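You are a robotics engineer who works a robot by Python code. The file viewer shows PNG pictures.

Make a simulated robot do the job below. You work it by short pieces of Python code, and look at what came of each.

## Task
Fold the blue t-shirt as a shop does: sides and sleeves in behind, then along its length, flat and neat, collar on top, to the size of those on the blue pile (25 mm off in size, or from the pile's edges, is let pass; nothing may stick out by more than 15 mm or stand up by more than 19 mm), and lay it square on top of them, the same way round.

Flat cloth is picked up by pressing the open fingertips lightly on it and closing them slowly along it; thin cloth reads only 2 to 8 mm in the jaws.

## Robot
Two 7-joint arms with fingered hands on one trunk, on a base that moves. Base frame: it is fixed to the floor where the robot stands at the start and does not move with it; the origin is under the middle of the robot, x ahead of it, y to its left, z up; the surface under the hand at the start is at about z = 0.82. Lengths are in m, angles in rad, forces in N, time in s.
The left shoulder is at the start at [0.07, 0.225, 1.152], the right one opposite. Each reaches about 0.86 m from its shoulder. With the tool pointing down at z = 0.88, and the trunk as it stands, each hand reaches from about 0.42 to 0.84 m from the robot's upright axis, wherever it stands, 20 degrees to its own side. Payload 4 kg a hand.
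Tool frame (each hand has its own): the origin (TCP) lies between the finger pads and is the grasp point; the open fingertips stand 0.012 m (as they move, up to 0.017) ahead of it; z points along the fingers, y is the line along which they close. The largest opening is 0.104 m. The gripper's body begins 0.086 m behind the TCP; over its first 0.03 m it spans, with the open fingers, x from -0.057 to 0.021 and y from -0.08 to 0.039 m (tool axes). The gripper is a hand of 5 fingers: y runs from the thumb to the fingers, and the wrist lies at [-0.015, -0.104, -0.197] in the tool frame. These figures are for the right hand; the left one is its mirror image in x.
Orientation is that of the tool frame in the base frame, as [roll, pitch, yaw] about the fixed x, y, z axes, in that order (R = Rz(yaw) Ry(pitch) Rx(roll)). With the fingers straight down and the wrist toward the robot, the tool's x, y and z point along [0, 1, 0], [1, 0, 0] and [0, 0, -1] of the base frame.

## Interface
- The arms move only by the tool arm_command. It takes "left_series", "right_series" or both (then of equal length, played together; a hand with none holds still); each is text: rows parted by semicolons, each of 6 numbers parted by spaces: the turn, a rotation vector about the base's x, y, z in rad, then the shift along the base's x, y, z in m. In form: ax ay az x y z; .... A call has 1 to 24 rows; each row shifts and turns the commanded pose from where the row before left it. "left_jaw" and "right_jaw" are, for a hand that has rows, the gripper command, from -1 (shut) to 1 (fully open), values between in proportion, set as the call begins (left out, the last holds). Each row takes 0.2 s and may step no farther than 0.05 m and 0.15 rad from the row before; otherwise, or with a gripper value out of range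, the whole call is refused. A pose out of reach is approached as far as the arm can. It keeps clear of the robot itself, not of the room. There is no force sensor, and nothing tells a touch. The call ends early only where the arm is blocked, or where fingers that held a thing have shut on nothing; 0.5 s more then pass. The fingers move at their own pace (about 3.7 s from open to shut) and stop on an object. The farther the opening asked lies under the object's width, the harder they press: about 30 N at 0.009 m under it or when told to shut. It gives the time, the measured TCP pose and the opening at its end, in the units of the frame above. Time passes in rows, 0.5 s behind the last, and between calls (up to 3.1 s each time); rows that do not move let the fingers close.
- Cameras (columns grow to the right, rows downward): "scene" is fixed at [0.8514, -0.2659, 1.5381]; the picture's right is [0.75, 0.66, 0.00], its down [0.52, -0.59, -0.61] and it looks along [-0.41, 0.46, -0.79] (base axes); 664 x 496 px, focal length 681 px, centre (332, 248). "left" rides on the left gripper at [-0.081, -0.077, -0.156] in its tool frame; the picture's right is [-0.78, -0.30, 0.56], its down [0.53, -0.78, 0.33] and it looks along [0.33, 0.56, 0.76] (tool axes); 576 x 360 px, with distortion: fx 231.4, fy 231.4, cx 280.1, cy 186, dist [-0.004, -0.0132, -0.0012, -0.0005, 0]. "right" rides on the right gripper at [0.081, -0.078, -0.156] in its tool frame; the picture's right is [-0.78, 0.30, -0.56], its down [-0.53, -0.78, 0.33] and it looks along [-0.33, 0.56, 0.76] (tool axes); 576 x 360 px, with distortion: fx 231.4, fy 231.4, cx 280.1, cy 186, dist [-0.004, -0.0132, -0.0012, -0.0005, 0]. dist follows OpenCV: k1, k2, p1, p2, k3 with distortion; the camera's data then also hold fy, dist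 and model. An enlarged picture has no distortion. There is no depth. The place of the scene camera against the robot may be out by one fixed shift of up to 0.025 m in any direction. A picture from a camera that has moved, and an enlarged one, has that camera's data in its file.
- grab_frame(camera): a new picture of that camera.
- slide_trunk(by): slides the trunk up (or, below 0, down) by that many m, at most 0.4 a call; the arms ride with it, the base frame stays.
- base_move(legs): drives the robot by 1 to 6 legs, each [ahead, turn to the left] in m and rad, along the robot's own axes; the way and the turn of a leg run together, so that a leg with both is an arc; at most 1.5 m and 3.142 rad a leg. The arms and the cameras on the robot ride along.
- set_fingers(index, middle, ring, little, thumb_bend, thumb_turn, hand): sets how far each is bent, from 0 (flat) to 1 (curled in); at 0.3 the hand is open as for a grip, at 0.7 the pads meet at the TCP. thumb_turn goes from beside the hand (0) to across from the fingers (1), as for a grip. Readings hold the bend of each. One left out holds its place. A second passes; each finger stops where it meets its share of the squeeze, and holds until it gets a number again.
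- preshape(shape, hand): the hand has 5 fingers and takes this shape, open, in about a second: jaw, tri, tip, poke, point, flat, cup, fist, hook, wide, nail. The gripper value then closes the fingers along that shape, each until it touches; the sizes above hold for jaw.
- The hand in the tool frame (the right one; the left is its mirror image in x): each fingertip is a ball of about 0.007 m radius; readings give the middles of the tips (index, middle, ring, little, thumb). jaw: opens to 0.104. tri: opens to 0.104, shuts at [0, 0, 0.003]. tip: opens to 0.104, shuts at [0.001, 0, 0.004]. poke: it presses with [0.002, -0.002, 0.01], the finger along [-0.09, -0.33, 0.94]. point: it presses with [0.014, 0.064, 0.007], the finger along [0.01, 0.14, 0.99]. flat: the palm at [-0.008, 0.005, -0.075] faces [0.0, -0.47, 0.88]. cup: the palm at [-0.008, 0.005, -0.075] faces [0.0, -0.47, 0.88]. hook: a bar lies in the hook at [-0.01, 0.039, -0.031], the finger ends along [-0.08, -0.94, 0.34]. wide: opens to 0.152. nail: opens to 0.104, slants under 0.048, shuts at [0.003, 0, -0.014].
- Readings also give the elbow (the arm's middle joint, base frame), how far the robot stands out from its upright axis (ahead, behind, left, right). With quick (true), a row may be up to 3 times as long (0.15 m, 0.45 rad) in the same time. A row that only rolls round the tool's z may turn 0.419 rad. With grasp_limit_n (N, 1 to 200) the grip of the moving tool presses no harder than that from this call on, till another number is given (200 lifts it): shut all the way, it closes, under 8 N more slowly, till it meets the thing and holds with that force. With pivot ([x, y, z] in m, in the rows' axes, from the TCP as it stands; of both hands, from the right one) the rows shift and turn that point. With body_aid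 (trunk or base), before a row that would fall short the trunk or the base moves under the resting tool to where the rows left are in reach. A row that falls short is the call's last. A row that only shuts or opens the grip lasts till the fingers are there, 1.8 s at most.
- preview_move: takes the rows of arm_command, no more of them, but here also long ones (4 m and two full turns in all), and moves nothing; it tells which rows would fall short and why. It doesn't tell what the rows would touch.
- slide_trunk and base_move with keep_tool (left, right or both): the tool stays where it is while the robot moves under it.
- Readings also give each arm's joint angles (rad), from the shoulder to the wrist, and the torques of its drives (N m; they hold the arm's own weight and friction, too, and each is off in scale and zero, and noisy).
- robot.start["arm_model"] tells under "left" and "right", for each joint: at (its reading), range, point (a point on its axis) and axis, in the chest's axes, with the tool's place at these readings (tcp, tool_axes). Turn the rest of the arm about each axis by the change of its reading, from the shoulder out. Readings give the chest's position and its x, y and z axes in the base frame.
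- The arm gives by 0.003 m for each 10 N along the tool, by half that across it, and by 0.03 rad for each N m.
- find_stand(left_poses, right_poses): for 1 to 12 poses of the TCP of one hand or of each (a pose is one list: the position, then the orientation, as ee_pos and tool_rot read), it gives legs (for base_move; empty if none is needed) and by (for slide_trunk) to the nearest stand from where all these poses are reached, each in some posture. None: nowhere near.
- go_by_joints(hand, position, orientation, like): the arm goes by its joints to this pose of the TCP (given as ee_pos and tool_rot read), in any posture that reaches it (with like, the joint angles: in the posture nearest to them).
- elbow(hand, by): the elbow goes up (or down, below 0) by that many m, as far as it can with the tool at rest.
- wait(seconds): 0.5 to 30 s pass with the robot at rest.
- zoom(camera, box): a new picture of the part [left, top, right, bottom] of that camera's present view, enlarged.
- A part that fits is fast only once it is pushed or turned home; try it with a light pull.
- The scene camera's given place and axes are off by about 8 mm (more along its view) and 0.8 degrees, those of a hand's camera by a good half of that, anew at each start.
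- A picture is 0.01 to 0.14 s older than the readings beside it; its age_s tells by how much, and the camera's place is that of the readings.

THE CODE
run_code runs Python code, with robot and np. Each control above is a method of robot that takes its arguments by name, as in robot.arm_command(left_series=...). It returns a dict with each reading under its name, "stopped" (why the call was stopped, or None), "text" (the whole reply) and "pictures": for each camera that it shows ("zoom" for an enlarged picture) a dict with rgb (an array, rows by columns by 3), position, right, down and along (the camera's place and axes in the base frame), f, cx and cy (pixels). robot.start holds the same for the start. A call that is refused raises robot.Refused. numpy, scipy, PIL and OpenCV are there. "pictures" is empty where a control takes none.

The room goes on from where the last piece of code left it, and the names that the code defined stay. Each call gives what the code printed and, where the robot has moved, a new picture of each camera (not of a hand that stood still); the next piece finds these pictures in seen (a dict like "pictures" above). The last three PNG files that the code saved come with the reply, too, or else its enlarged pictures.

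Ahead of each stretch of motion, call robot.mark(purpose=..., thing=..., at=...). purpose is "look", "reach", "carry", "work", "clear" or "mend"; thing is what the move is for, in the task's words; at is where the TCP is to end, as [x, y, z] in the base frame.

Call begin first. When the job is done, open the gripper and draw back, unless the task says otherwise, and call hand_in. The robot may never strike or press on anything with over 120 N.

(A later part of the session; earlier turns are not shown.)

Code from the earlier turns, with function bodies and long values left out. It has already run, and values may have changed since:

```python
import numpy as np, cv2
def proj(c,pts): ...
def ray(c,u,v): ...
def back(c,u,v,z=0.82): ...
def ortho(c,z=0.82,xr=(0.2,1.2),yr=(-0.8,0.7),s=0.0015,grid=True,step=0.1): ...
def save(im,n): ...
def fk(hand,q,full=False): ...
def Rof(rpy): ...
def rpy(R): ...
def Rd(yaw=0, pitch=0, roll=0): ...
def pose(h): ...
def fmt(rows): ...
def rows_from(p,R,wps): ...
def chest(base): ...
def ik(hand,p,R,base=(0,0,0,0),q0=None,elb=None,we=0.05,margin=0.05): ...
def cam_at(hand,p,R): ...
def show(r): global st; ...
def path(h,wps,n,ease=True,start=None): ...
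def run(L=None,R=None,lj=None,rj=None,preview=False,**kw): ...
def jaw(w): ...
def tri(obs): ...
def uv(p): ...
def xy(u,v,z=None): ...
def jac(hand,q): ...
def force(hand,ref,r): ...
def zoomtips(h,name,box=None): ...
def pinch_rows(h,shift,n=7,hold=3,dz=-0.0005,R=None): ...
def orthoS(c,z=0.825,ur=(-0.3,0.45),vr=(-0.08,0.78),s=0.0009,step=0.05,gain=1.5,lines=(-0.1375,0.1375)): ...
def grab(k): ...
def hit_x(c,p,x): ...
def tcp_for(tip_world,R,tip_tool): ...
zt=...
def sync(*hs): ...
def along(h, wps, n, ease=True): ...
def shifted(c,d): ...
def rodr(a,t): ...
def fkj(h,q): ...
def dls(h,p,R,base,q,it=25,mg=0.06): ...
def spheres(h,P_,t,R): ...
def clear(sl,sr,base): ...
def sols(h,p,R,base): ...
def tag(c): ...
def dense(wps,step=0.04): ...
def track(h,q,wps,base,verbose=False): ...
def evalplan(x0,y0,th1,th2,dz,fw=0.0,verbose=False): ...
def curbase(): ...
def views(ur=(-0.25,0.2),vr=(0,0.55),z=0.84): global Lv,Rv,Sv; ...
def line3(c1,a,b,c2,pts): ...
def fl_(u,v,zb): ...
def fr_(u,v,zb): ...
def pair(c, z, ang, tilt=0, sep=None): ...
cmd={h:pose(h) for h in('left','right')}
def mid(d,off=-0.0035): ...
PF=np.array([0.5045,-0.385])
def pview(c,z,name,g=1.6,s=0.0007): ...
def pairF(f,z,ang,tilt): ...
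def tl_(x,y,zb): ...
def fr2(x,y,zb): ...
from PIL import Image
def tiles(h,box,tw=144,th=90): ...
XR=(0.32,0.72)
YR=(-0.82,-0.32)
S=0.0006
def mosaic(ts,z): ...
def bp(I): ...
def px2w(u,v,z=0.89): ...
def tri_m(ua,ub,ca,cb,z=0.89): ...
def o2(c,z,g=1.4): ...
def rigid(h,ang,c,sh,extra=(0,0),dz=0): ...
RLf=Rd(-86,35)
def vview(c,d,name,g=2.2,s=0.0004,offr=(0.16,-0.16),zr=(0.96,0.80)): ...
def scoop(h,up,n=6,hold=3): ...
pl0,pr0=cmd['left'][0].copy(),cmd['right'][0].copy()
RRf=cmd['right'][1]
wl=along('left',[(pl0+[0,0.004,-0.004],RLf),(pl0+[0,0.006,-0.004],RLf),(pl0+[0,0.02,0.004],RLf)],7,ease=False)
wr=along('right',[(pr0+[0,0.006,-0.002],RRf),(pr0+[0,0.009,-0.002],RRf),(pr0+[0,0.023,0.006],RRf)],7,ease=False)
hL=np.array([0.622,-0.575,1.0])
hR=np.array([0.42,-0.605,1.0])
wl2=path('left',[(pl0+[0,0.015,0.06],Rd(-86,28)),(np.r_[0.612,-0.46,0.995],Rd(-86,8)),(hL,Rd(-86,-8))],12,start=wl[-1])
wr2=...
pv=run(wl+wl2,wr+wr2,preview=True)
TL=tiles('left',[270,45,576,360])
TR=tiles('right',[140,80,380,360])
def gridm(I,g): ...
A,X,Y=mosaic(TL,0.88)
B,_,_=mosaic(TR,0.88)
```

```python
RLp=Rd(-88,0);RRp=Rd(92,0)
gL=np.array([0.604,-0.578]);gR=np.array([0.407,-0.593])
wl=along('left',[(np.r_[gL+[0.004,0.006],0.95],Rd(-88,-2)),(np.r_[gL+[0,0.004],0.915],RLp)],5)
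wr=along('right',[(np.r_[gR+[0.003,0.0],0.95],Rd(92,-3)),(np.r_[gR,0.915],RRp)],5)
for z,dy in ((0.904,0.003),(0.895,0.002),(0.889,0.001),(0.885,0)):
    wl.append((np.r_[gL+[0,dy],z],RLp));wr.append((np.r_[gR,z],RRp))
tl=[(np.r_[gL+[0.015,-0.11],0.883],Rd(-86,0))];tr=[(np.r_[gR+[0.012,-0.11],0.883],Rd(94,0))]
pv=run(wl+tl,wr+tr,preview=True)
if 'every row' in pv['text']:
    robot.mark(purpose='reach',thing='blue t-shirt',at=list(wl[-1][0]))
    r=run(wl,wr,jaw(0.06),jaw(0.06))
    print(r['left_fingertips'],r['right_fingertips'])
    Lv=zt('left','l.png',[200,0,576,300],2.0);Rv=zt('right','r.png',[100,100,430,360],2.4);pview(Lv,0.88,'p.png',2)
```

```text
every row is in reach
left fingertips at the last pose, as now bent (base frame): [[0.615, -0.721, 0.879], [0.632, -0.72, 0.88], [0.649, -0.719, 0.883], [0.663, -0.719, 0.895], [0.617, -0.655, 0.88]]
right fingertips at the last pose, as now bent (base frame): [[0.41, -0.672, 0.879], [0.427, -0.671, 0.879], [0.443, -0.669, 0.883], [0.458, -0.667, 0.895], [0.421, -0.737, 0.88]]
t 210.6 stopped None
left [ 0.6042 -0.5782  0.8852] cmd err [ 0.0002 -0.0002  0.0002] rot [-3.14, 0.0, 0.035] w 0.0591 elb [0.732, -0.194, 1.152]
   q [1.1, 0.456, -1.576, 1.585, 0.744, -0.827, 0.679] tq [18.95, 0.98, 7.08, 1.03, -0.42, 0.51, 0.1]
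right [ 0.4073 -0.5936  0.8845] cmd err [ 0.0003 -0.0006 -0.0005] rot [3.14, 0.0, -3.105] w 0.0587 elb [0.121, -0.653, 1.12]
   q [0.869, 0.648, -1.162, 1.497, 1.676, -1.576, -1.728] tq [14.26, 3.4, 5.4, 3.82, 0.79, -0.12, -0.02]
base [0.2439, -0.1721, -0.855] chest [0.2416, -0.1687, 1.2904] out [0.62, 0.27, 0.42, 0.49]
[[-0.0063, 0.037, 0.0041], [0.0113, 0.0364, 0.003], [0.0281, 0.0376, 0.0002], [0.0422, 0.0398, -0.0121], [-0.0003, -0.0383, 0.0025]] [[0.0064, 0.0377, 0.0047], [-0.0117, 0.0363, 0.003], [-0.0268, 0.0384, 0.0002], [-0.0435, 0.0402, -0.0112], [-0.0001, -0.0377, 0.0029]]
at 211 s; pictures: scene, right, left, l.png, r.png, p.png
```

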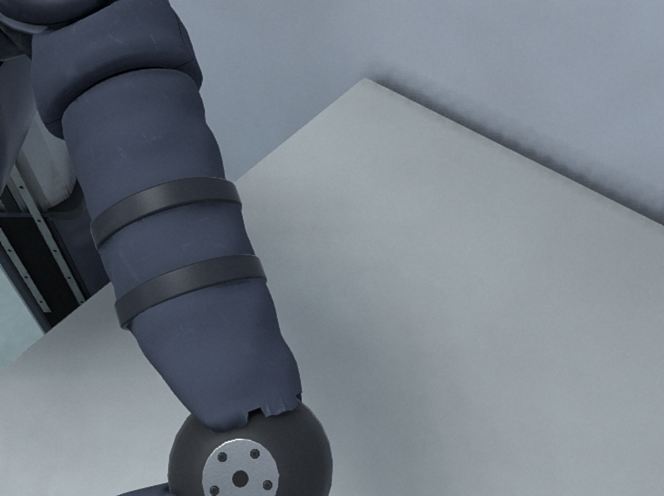

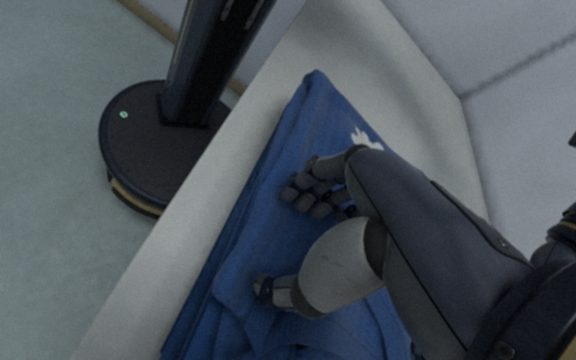

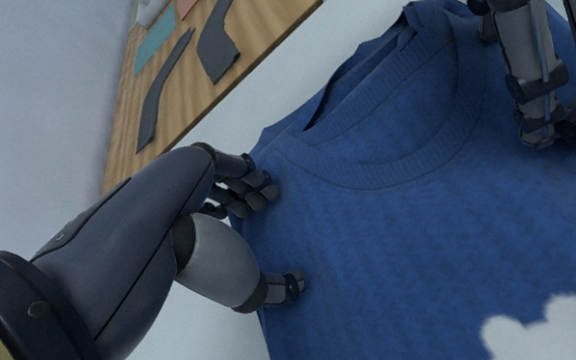

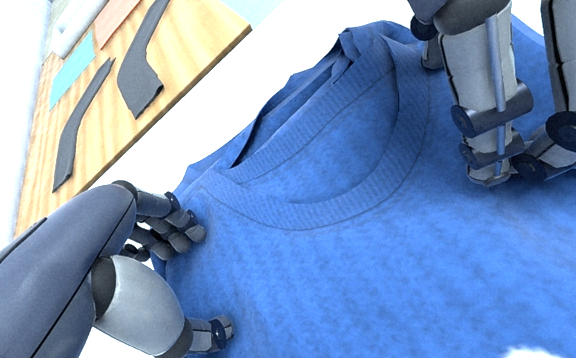

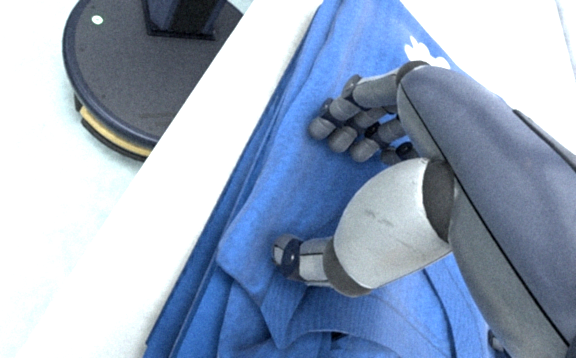

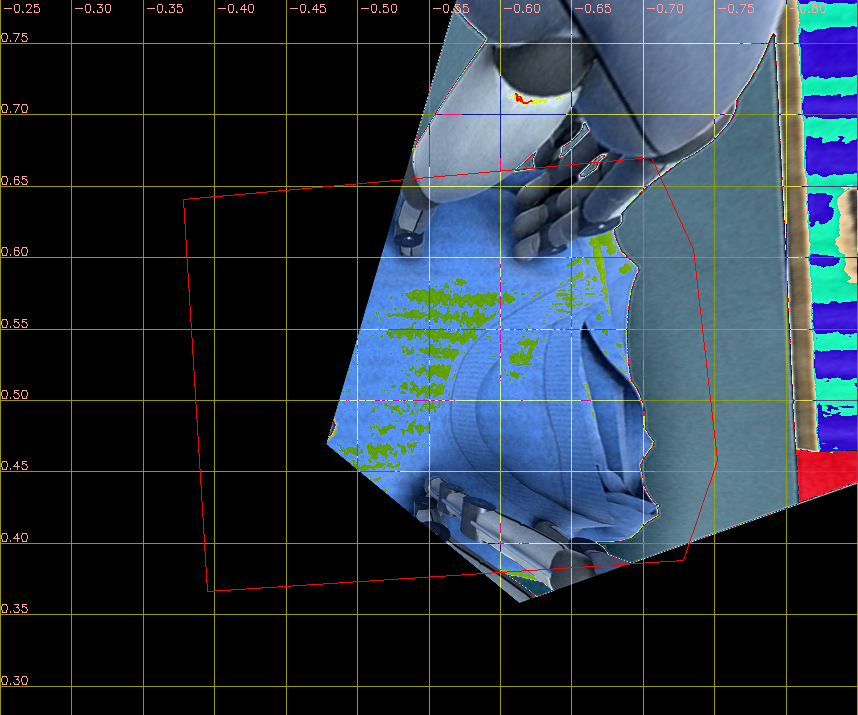

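```python
La=Lv;Ra=Rv
pl0,pr0=cmd['left'][0].copy(),cmd['right'][0].copy()
wl=along('left',[(pl0+[0.001,-0.006,-0.004],RLp),(pl0+[0.004,-0.025,-0.0045],Rd(-87,0)),(pl0+[0.007,-0.045,-0.0045],Rd(-87,0))],8)
wr=along('right',[(pr0+[0.001,-0.006,-0.004],RRp),(pr0+[0.004,-0.025,-0.0045],Rd(93,0)),(pr0+[0.006,-0.045,-0.0045],Rd(93,0))],8)
robot.mark(purpose='work',thing='blue t-shirt',at=list(wl[-1][0]))
r=run(wl,wr)
print(r['left_fingertips'],r['right_fingertips'])
Lv=zt('left','l.png',[200,0,576,300],2.0);Rv=zt('right','r.png',[100,30,430,360],2.4)
pview(Lv,0.88,'a.png',2.0);pview(Rv,0.875,'b.png',2.4)
save(np.vstack([np.array(Image.open(f))[130:620,50:] for f in('a.png','b.png')]),'p.png')
Image.open('l.png').save('l.png');Image.open('r.png').save('r.png')
```

```text
t 212.9 stopped None
left [ 0.6108 -0.6225  0.8812] cmd err [-0.0002  0.0005  0.0007] rot [3.138, 0.0, 0.052] w 0.0597 elb [0.712, -0.23, 1.1509]
   q [1.115, 0.333, -1.56, 1.382, 0.81, -0.787, 0.602] tq [20.12, 0.35, 6.89, 0.07, -0.62, 0.81, 0.06]
right [ 0.4126 -0.6378  0.8811] cmd err [-0.0004  0.0002  0.0006] rot [3.138, 0.003, -3.091] w 0.0601 elb [0.138, -0.655, 1.125]
   q [0.916, 0.606, -1.15, 1.309, 1.682, -1.639, -1.873] tq [14.61, 3.78, 5.18, 3.24, 0.35, -0.21, -0.01]
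base [0.2439, -0.1722, -0.855] chest [0.2413, -0.1678, 1.2904] out [0.66, 0.27, 0.38, 0.48]
[[-0.0063, 0.037, 0.0041], [0.0113, 0.0365, 0.0037], [0.0281, 0.0376, 0.0002], [0.0422, 0.0398, -0.0121], [-0.0003, -0.0383, 0.0025]] [[0.0064, 0.0377, 0.0047], [-0.0117, 0.0363, 0.003], [-0.0268, 0.0384, 0.0002], [-0.0435, 0.0402, -0.0112], [-0.0001, -0.0377, 0.0029]]
at 213 s; pictures: scene, right, left, p.png, l.png, r.png
```

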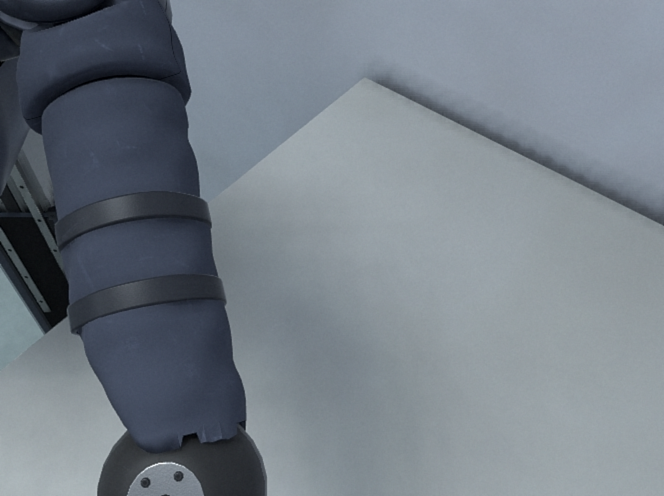

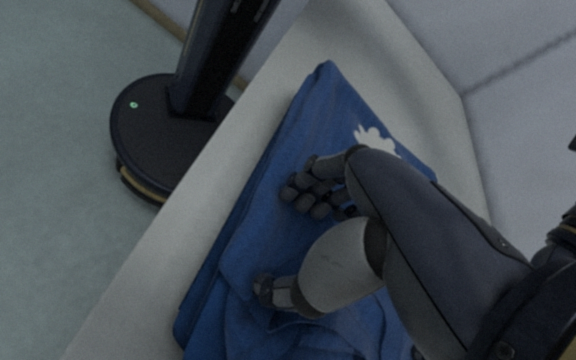

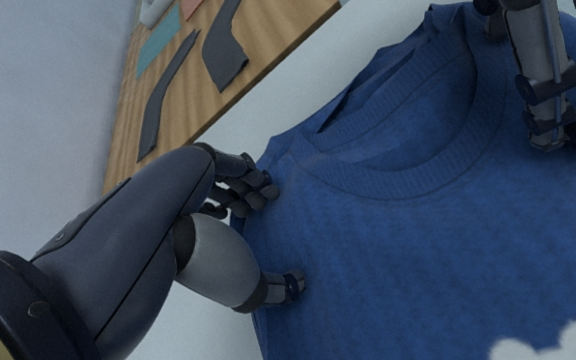

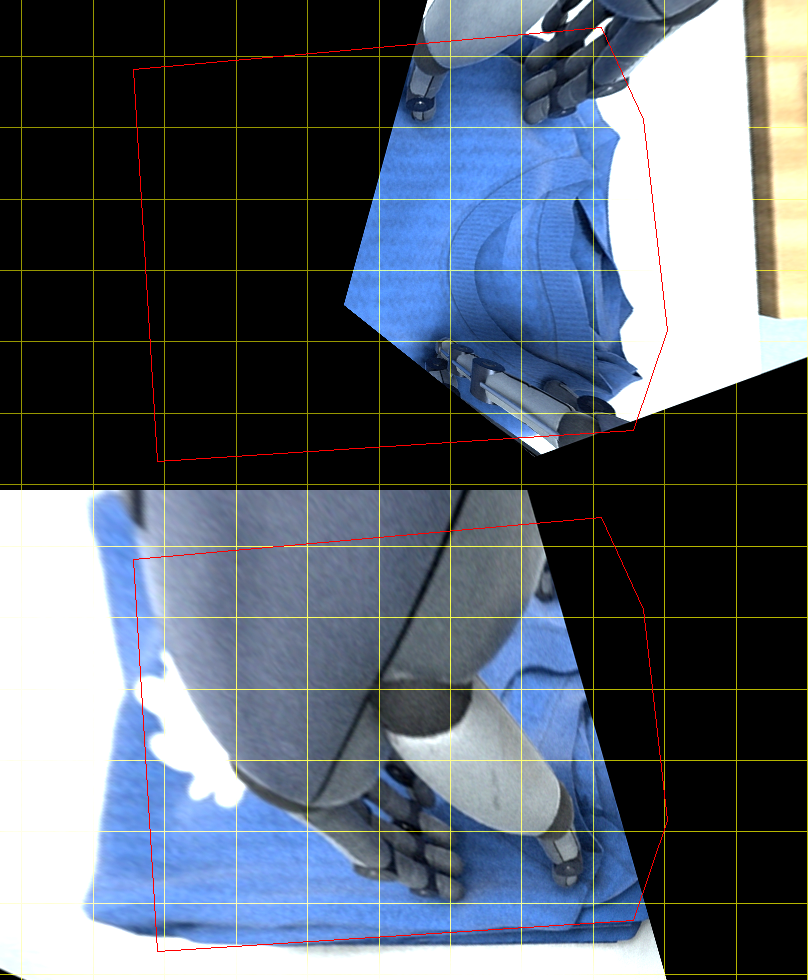

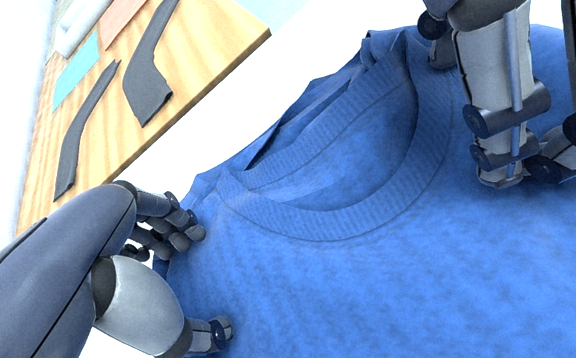

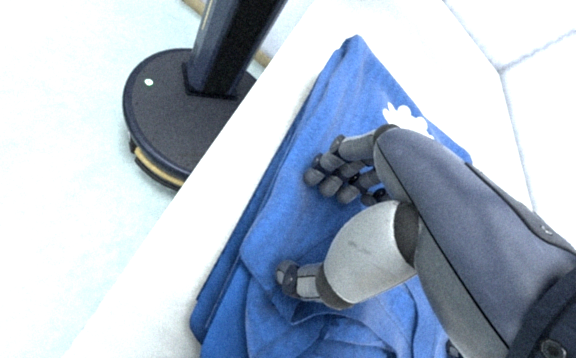

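```python
R1=zt('right','r.png',[270,45,380,150],2.6)
R2=zt('right','r2.png',[160,230,330,360],2.6)
L1=zt('left','l.png',[230,0,500,170],2.2)
print(R1['position'],Ra['position'])
for z in (0.875,0.885,0.895): print(z,back(Rv,357,37,z).round(3))
c_=seen['right'];save(np.clip(Ra['rgb']*2.4,0,255).astype(np.uint8),'a.png') if False else None
for P in ([0.368,-0.395,0.852],[0.385,-0.722,0.85]): print(proj(R1,np.array(P)),proj(R2,np.array(P)))
```

```text
[ 0.3349 -0.72    1.0374] [ 0.3287 -0.6745  1.0412]
0.875 [ 0.391 -0.354  0.875]
0.885 [ 0.388 -0.376  0.885]
0.895 [ 0.384 -0.399  0.895]
[204.9982 102.8408] [ 440.3218 -419.3287]
[-202.7258  945.2937] [116.0845 250.6213]
at 213 s; pictures: r.png, r2.png, l.png
```

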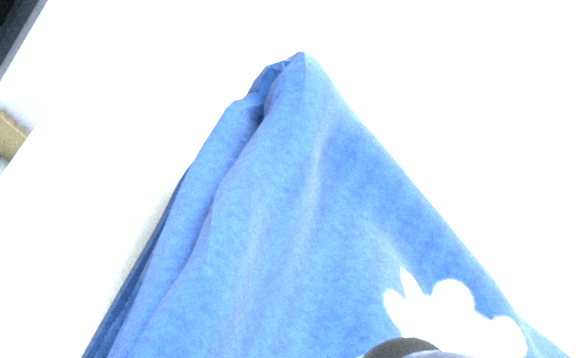

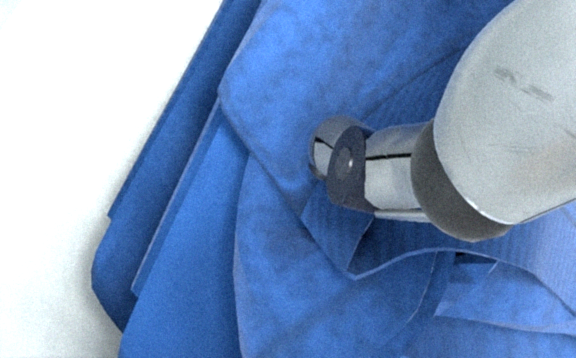

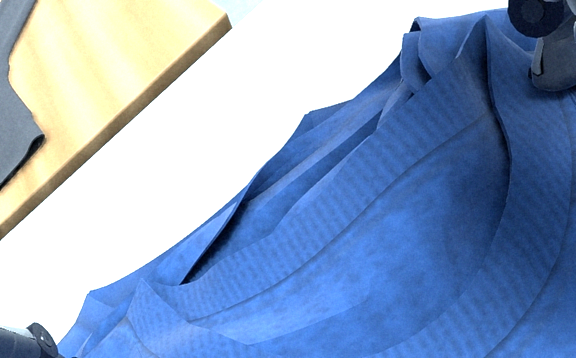

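```python
def ov(c,z,g,xr=(0.35,0.70),yr=(-0.80,-0.52),s=0.0005):
    im=ortho(c,z,xr,yr,s,step=0.02);return np.clip(im*float(g),0,255).astype(np.uint8)
save(np.hstack([ov(La,0.878,2.0),ov(Lv,0.878,2.0)]),'l.png')
save(np.hstack([ov(Ra,0.875,2.4),ov(Rv,0.875,2.4)]),'r.png')
save(np.vstack([ov(Ra,0.87,2.4,(0.34,0.5),(-0.76,-0.3)),ov(Rv,0.87,2.4,(0.34,0.5),(-0.76,-0.3))]),'p.png')
```

```text
at 213 s; pictures: l.png, r.png, p.png
```

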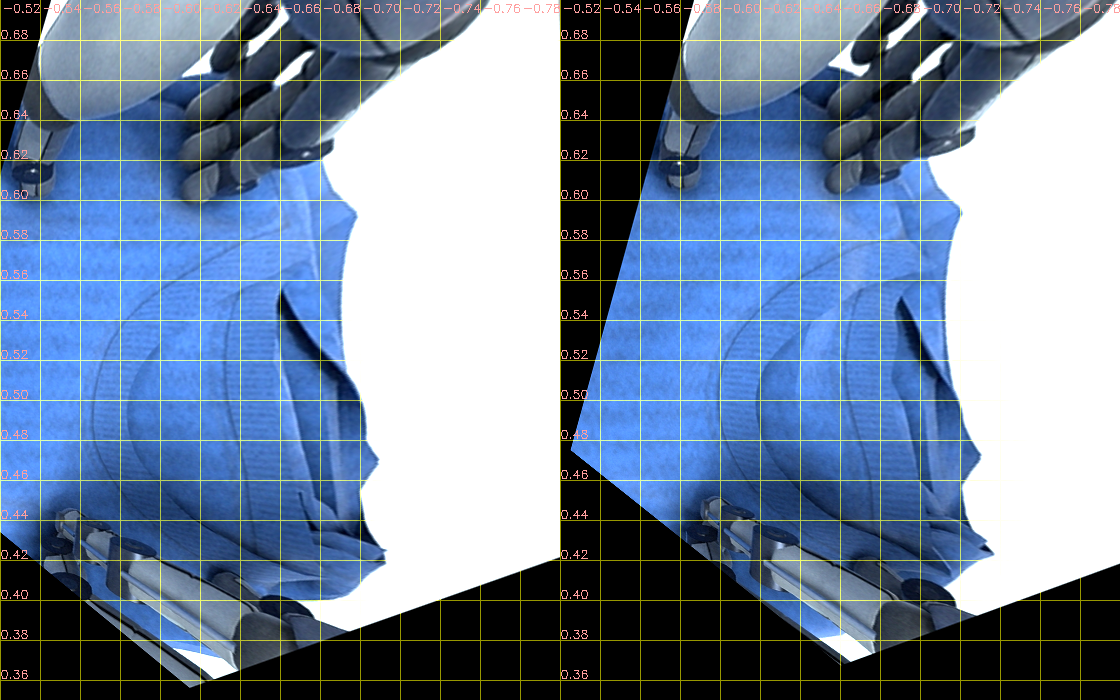

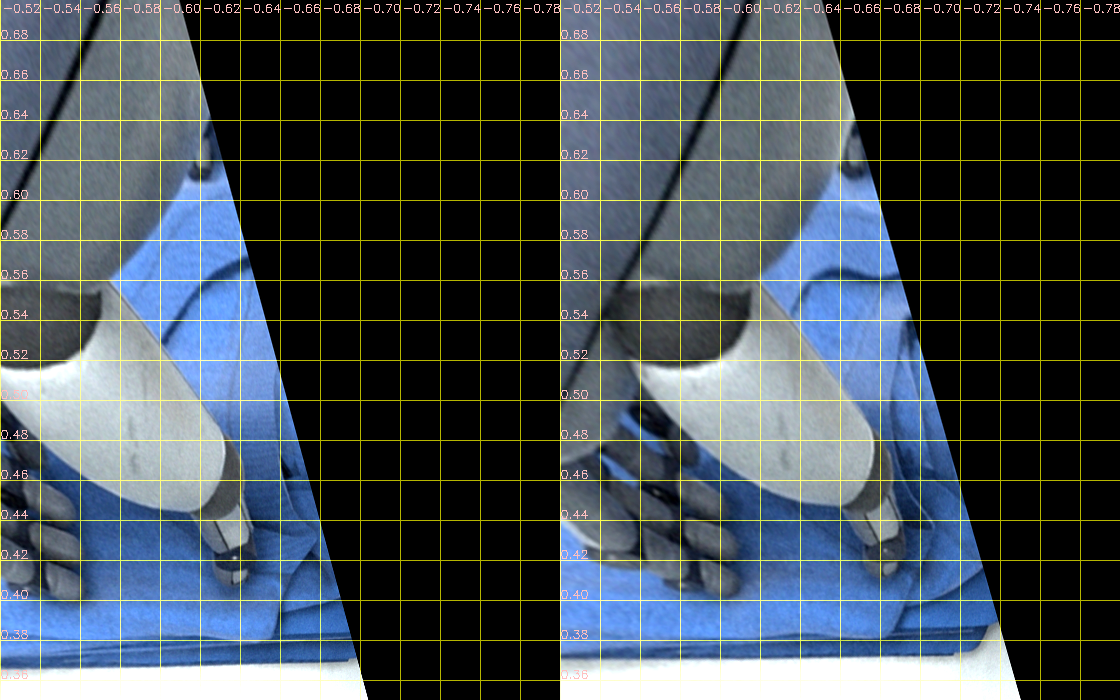

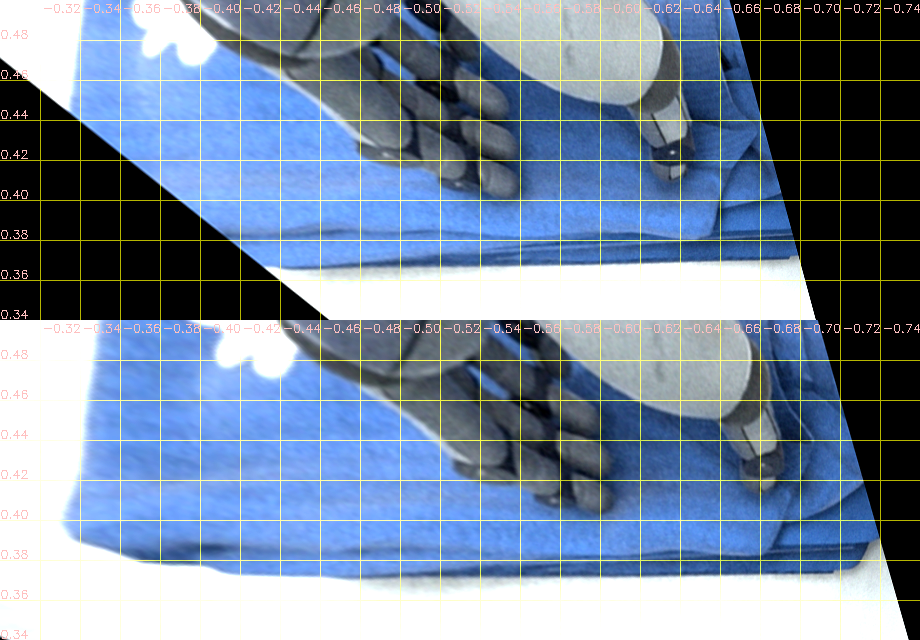

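```python
La=Lv;Ra=Rv
pl0,pr0=cmd['left'][0].copy(),cmd['right'][0].copy()
wl=path('left',[(pl0+[0.008,-0.038,0.0],Rd(-86,0))],7)
wr=path('right',[(pr0+[0.004,-0.04,0.0],Rd(93,0))],7)
pv=run(wl,wr,preview=True)
if 'every row' in pv['text']:
    robot.mark(purpose='work',thing='blue t-shirt',at=list(wl[-1][0]))
    r=run(wl,wr)
    print(r['left_fingertips'],r['right_fingertips'])
    Lv=zt('left','l.png',[200,0,576,300],2.0);Rv=zt('right','r.png',[100,20,460,360],2.4)
    save(np.hstack([ov(La,0.878,2.0),ov(Lv,0.878,2.0)]),'l.png')
    save(np.vstack([ov(Ra,0.87,2.4,(0.34,0.5),(-0.78,-0.3)),ov(Rv,0.87,2.4,(0.34,0.5),(-0.78,-0.3))]),'p.png')
```

```text
every row is in reach
left fingertips at the last pose, as now bent (base frame): [[0.616, -0.699, 0.876], [0.633, -0.698, 0.876], [0.65, -0.697, 0.88], [0.664, -0.698, 0.892], [0.616, -0.623, 0.877]]
right fingertips at the last pose, as now bent (base frame): [[0.408, -0.643, 0.876], [0.426, -0.643, 0.877], [0.442, -0.64, 0.88], [0.458, -0.637, 0.892], [0.419, -0.717, 0.877]]
t 215.1 stopped None
left [ 0.6189 -0.6613  0.8807] cmd err [-0.0001 -0.0003  0.0002] rot [3.14, 0.0, 0.068] w 0.0426 elb [0.692, -0.263, 1.157]
   q [1.148, 0.22, -1.569, 1.178, 0.906, -0.742, 0.517] tq [22.28, 0.56, 6.38, 0.25, -0.5, 0.8, 0.04]
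right [ 0.4169 -0.6783  0.8805] cmd err [-0.0001 -0.0003 -0.    ] rot [3.138, 0.002, -3.091] w 0.0594 elb [0.158, -0.657, 1.133]
   q [0.967, 0.559, -1.143, 1.117, 1.676, -1.691, -1.997] tq [16.39, 3.28, 4.86, 3.11, 0.31, -0.12, -0.04]
base [0.2439, -0.1722, -0.855] chest [0.2413, -0.1683, 1.2907] out [0.68, 0.27, 0.34, 0.46]
[[-0.006, 0.0253, 0.0039], [0.0115, 0.0279, 0.0029], [0.0281, 0.023, 0.0001], [0.0435, 0.0248, -0.0116], [-0.001, -0.0276, 0.0016]] [[0.0063, 0.0371, 0.0044], [-0.0112, 0.0362, 0.0037], [-0.0268, 0.0384, 0.0002], [-0.0435, 0.0402, -0.0112], [-0.0001, -0.0377, 0.0029]]
at 215 s; pictures: scene, right, left, r.png, l.png, p.png
```

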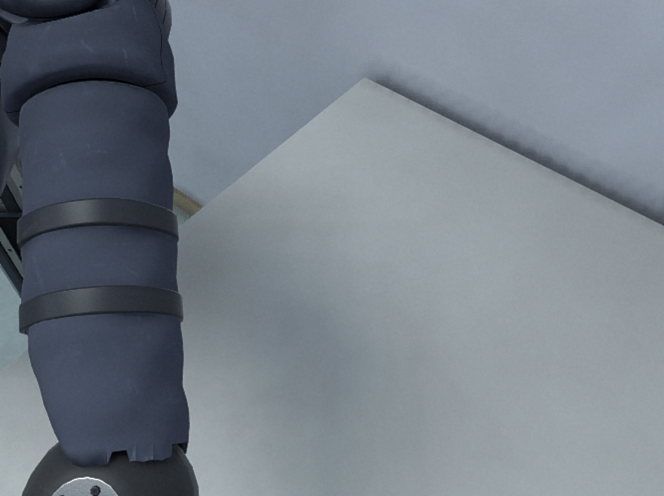

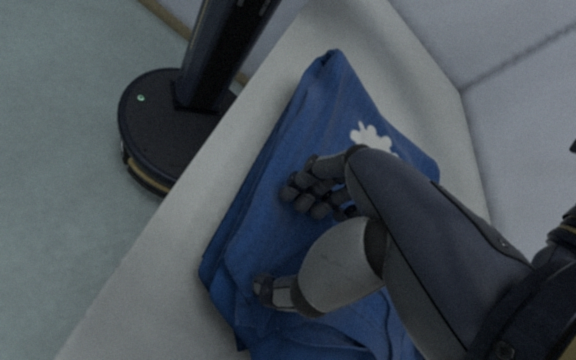

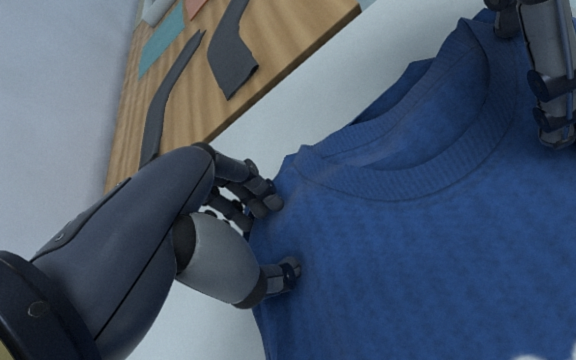

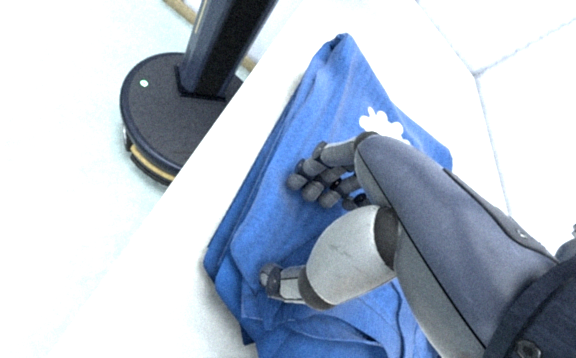

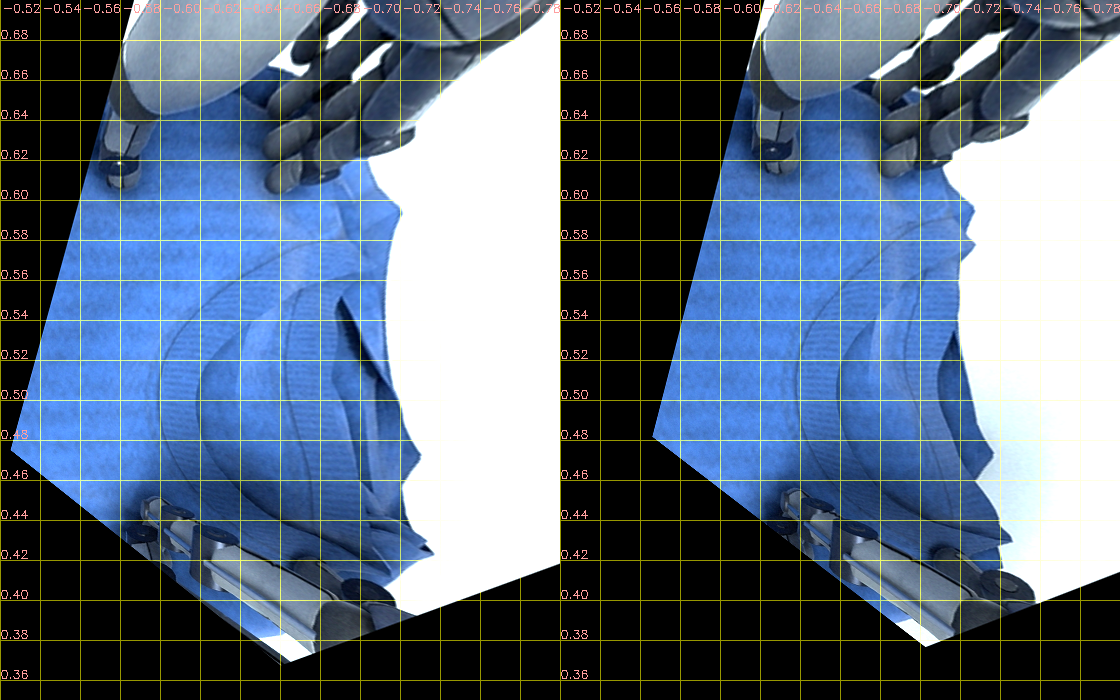

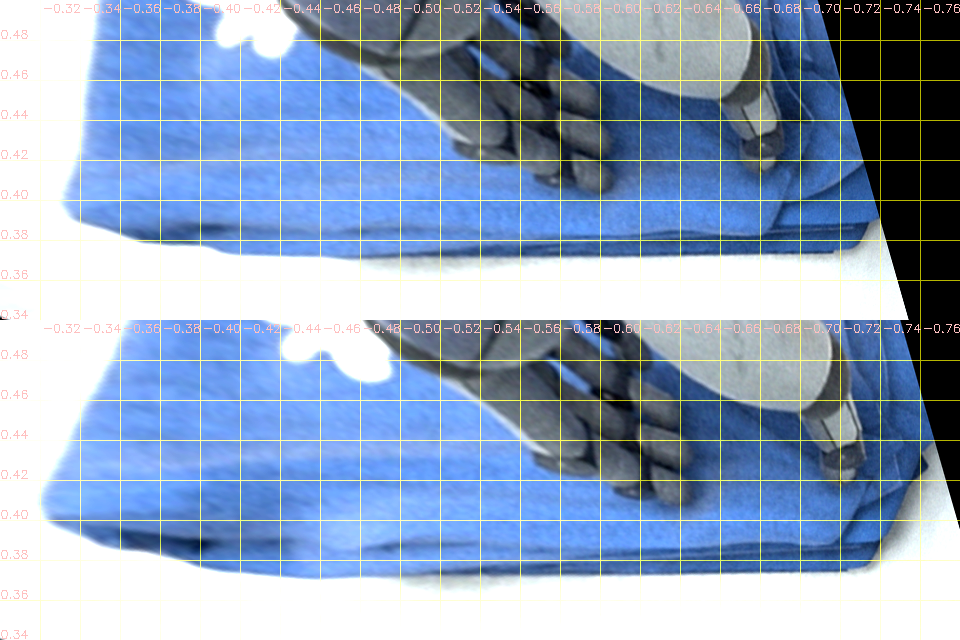

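```python
pl0,pr0=cmd['left'][0].copy(),cmd['right'][0].copy()
hL=np.array([0.64,-0.515,1.055]);hR=np.array([0.43,-0.60,1.04])
wl=path('left',[(pl0+[0,0,0.035],cmd['left'][1]),(pl0+[0.005,0.04,0.11],Rd(-86,-6)),(hL,Rd(-86,-15))],10)
wr=path('right',[(pr0+[0,0,0.035],cmd['right'][1]),(pr0+[0.003,0.025,0.10],Rd(93,-8)),(hR,Rd(94,-18))],10)
pv=run(wl,wr,preview=True)
if 'every row' in pv['text']:
    robot.mark(purpose='clear',thing='blue t-shirt',at=list(hL))
    r=run(wl,wr,jaw(0.066),jaw(0.066))
    TL=tiles('left',[270,0,576,360]);TR=tiles('right',[130,60,390,360])
    A,X,Y=mosaic(TL,0.88);B,_,_=mosaic(TR,0.88)
    save(gridm(A,2.0),'l.png');save(gridm(B,2.5),'r.png');print(TL[0]['position'],TR[0]['position'])
```

```text
every row is in reach
left fingertips at the last pose, as now bent (base frame): [[0.636, -0.539, 1.044], [0.653, -0.541, 1.045], [0.67, -0.536, 1.049], [0.685, -0.54, 1.06], [0.637, -0.488, 1.06]]
right fingertips at the last pose, as now bent (base frame): [[0.42, -0.568, 1.024], [0.438, -0.567, 1.026], [0.454, -0.563, 1.028], [0.47, -0.556, 1.039], [0.432, -0.638, 1.049]]
t 217.8 stopped None
left [ 0.6401 -0.5158  1.0547] cmd err [ 0.0001 -0.0008 -0.0003] rot [-2.88, -0.003, 0.072] w 0.0683 elb [0.769, -0.177, 1.259]
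   q [1.452, 0.588, -1.473, 1.77, 1.279, -1.292, 0.552] tq [21.22, 1.18, 7.5, -0.83, -0.19, 0.45, -0.07]
right [ 0.43   -0.6017  1.0393] cmd err [ 0.     -0.0017 -0.0007] rot [-2.827, 0.002, -3.071] w 0.0657 elb [0.148, -0.682, 1.188]
   q [1.155, 0.642, -1.126, 1.815, 1.621, -1.763, -1.358] tq [14.37, 1.76, 6.42, 1.99, 0.52, 0.08, -0.11]
base [0.2439, -0.1722, -0.855] chest [0.2415, -0.1695, 1.2905] out [0.6, 0.27, 0.46, 0.48]
[ 0.5561 -0.487   1.2251] [ 0.3505 -0.633   1.2124]
at 218 s; pictures: scene, right, left, l.png, r.png
```

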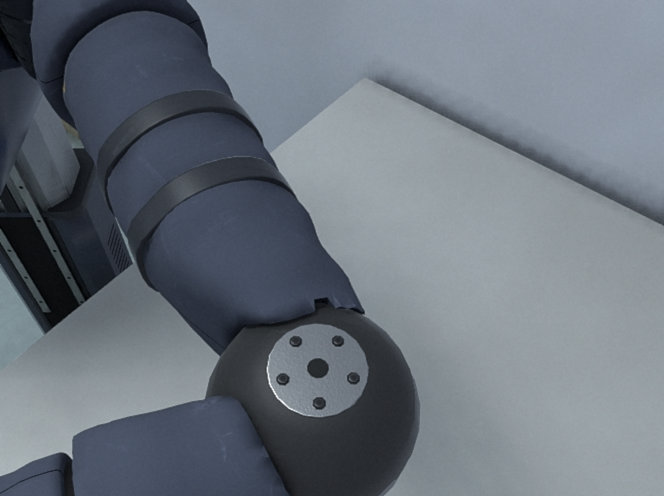

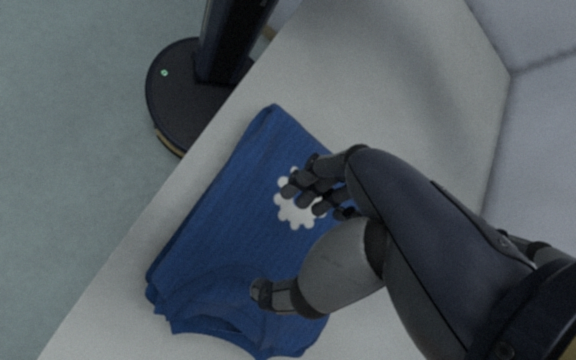

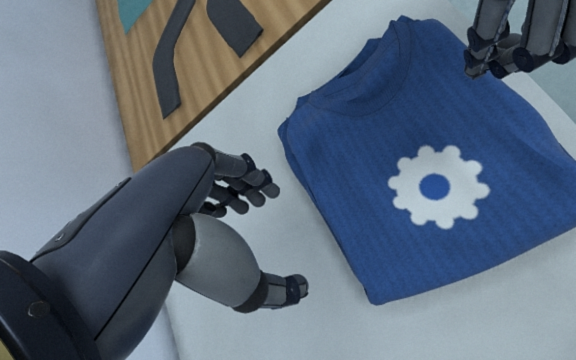

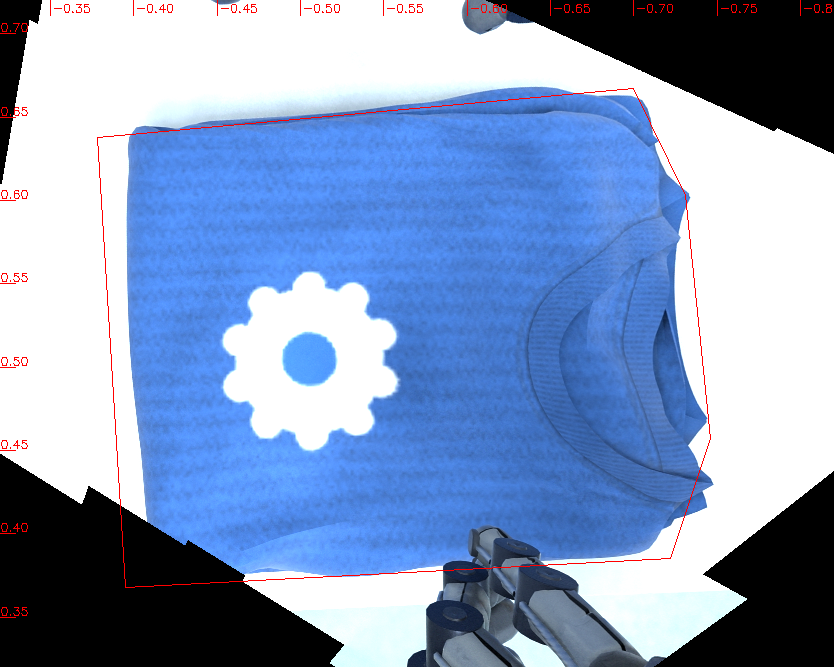

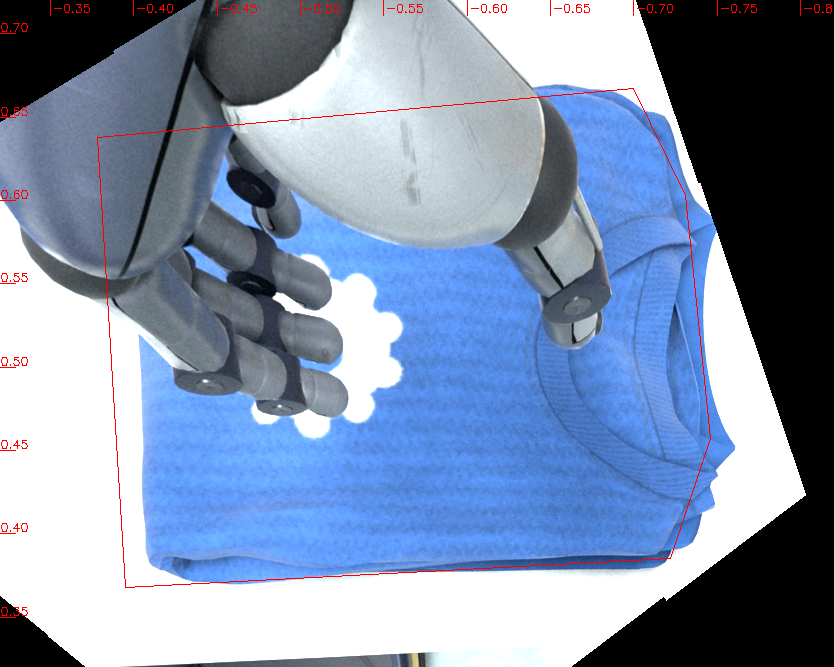

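```python
for n,ua,ub in [('pile far tip',(689,197),(717,229)),('pile near tip',(707,418),(735,447)),('far tip',(680,237),(696,243)),('near tip',(713,484),(717,474)),('hem near',(707,507),(714,505)),('neck',(527,345),(537,365)),('tooth s',(311,440),(313,428)),('tooth se',(362,425),(361,412)),('tooth e',(389,382),(393,372)),('tooth e2',(387,332),(393,327)),('tooth ne',(355,293),(360,285)),('tooth sw',(263,428),(265,415)),('backneck',(665,311),(676,303)),('far sh',(590,117),(580,92))]:
    p,e=tri_m(ua,ub,TL[0],TR[0],0.88);print(n,p.round(4),round(e,4))
L1=zt('left','l.png',[272,70,362,190],2.0)
R1=zt('right','r.png',[230,95,320,175],2.6)
R2=zt('right','r2.png',[135,255,255,355],2.6)
```

```text
pile far tip [ 0.6076 -0.7621  0.8423] 0.0032
pile near tip [ 0.4612 -0.7726  0.845 ] 0.0042
far tip [ 0.5798 -0.7389  0.8685] 0.0053
near tip [ 0.4326 -0.7459  0.8859] 0.0048
hem near [ 0.4161 -0.747   0.879 ] 0.0039
neck [ 0.5102 -0.6435  0.8612] 0.0019
tooth s [ 0.4595 -0.5082  0.887 ] 0.005
tooth se [ 0.4685 -0.5375  0.8888] 0.0039
tooth e [ 0.4932 -0.5547  0.8847] 0.0053
tooth e2 [ 0.5221 -0.5541  0.8805] 0.0046
tooth ne [ 0.5457 -0.5348  0.8829] 0.0051
tooth sw [ 0.4669 -0.4802  0.8877] 0.0053
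backneck [ 0.535  -0.7222  0.881 ] 0.0072
far sh [ 0.6454 -0.6649  0.8992] 0.0027
at 218 s; pictures: l.png, r.png, r2.png
```

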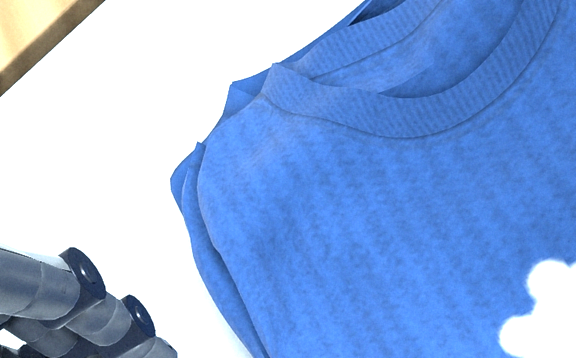

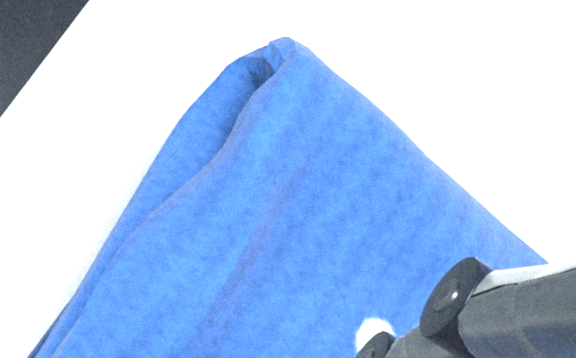

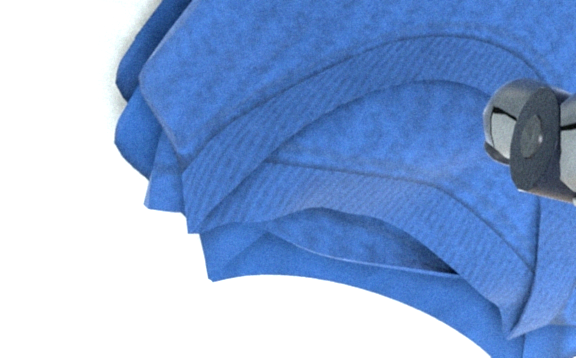

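```python
PF=PF+np.array([0.003,-0.020])
OUT=np.array([[0.638,-0.378],[0.668,-0.703],[0.605,-0.735],[0.458,-0.749],[0.386,-0.725],[0.368,-0.395]])+[0.003,-0.020]
def gridm(I,g):
    im=np.clip(I*g,0,255).astype(np.uint8).copy()
    for x in np.arange(0.35,0.71,0.05):
        r_=int(round((XR[1]-x)/S));cv2.line(im,(0,r_),(15,r_),(255,0,0),1);cv2.putText(im,'%.2f'%x,(0,r_-2),0,0.4,(255,0,0),1)
    for y in np.arange(-0.35,-0.81,-0.05):
        r_=int(round((YR[1]-y)/S));cv2.line(im,(r_,0),(r_,15),(255,0,0),1);cv2.putText(im,'%.2f'%y,(r_+2,12),0,0.4,(255,0,0),1)
    cv2.polylines(im,[np.stack([(YR[1]-OUT[:,1])/S,(XR[1]-OUT[:,0])/S],1).round().astype(np.int32)],True,(255,0,0),1)
    return im
RLp=Rd(-86,0);RRp=Rd(94,0)
gL=np.array([0.617,-0.638]);gR=np.array([0.415,-0.652])
wl=along('left',[(np.r_[gL+[0.004,0.022],0.96],Rd(-86,-4)),(np.r_[gL+[0,0.004],0.91],RLp)],7)
wr=along('right',[(np.r_[gR+[0.003,0.012],0.955],Rd(94,-4)),(np.r_[gR+[0,0.004],0.91],RRp)],7)
for z,dx,dy in ((0.897,0,0.002),(0.887,0,0.001),(0.8815,0,0),(0.8808,0.002,-0.005),(0.8805,0.004,-0.011),(0.8805,0.006,-0.017),(0.8805,0.008,-0.022),(0.8805,0.009,-0.024)):
    wl.append((np.r_[gL+[dx*1.2,dy],z],RLp));wr.append((np.r_[gR+[dx*0.8,dy],z],RRp))
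pv=run(wl,wr,preview=True)
if 'every row' in pv['text']:
    robot.mark(purpose='work',thing='blue t-shirt',at=list(wl[-1][0]))
    r=run(wl,wr)
    print(r['left_fingertips'],r['right_fingertips'])
    La=Lv;Ra=Rv
    Lv=zt('left','l.png',[200,0,576,300],2.0);Rv=zt('right','r.png',[100,20,460,360],2.4)
    save(np.hstack([ov(La,0.878,2.0),ov(Lv,0.878,2.0)]),'l.png')
    save(np.vstack([ov(Ra,0.87,2.4,(0.34,0.5),(-0.78,-0.3)),ov(Rv,0.87,2.4,(0.34,0.5),(-0.78,-0.3))]),'p.png')
```

```text
every row is in reach
left fingertips at the last pose, as now bent (base frame): [[0.625, -0.703, 0.876], [0.642, -0.701, 0.876], [0.659, -0.701, 0.88], [0.674, -0.701, 0.892], [0.625, -0.621, 0.877]]
right fingertips at the last pose, as now bent (base frame): [[0.413, -0.638, 0.876], [0.43, -0.635, 0.877], [0.446, -0.634, 0.88], [0.461, -0.633, 0.892], [0.425, -0.718, 0.877]]
t 221.2 stopped None
left [ 0.6283 -0.6616  0.881 ] cmd err [0.0005 0.0004 0.0005] rot [-3.142, -0.005, 0.07] w 0.0472 elb [0.693, -0.262, 1.156]
   q [1.145, 0.223, -1.552, 1.161, 0.92, -0.744, 0.48] tq [22.14, 0.08, 6.67, -0.2, -0.39, 0.91, -0.07]
right [ 0.4218 -0.6758  0.8809] cmd err [-0.0004  0.0002  0.0004] rot [3.142, 0.0, -3.074] w 0.067 elb [0.164, -0.657, 1.134]
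   q [0.979, 0.545, -1.159, 1.11, 1.677, -1.695, -2.0] tq [16.24, 3.33, 5.08, 3.22, 0.35, -0.11, -0.04]
base [0.2439, -0.1721, -0.855] chest [0.2413, -0.1681, 1.29] out [0.69, 0.27, 0.35, 0.46]
[[-0.0059, 0.0306, 0.004], [0.0107, 0.0301, 0.0024], [0.0267, 0.0251, 0.0004], [0.043, 0.0285, -0.0128], [-0.001, -0.0314, 0.0029]] [[0.0059, 0.0403, 0.0042], [-0.011, 0.0401, 0.0039], [-0.0269, 0.0405, -0.0002], [-0.042, 0.0413, -0.0118], [-0.0004, -0.0402, 0.0028]]
at 221 s; pictures: scene, right, left, r.png, l.png, p.png
```

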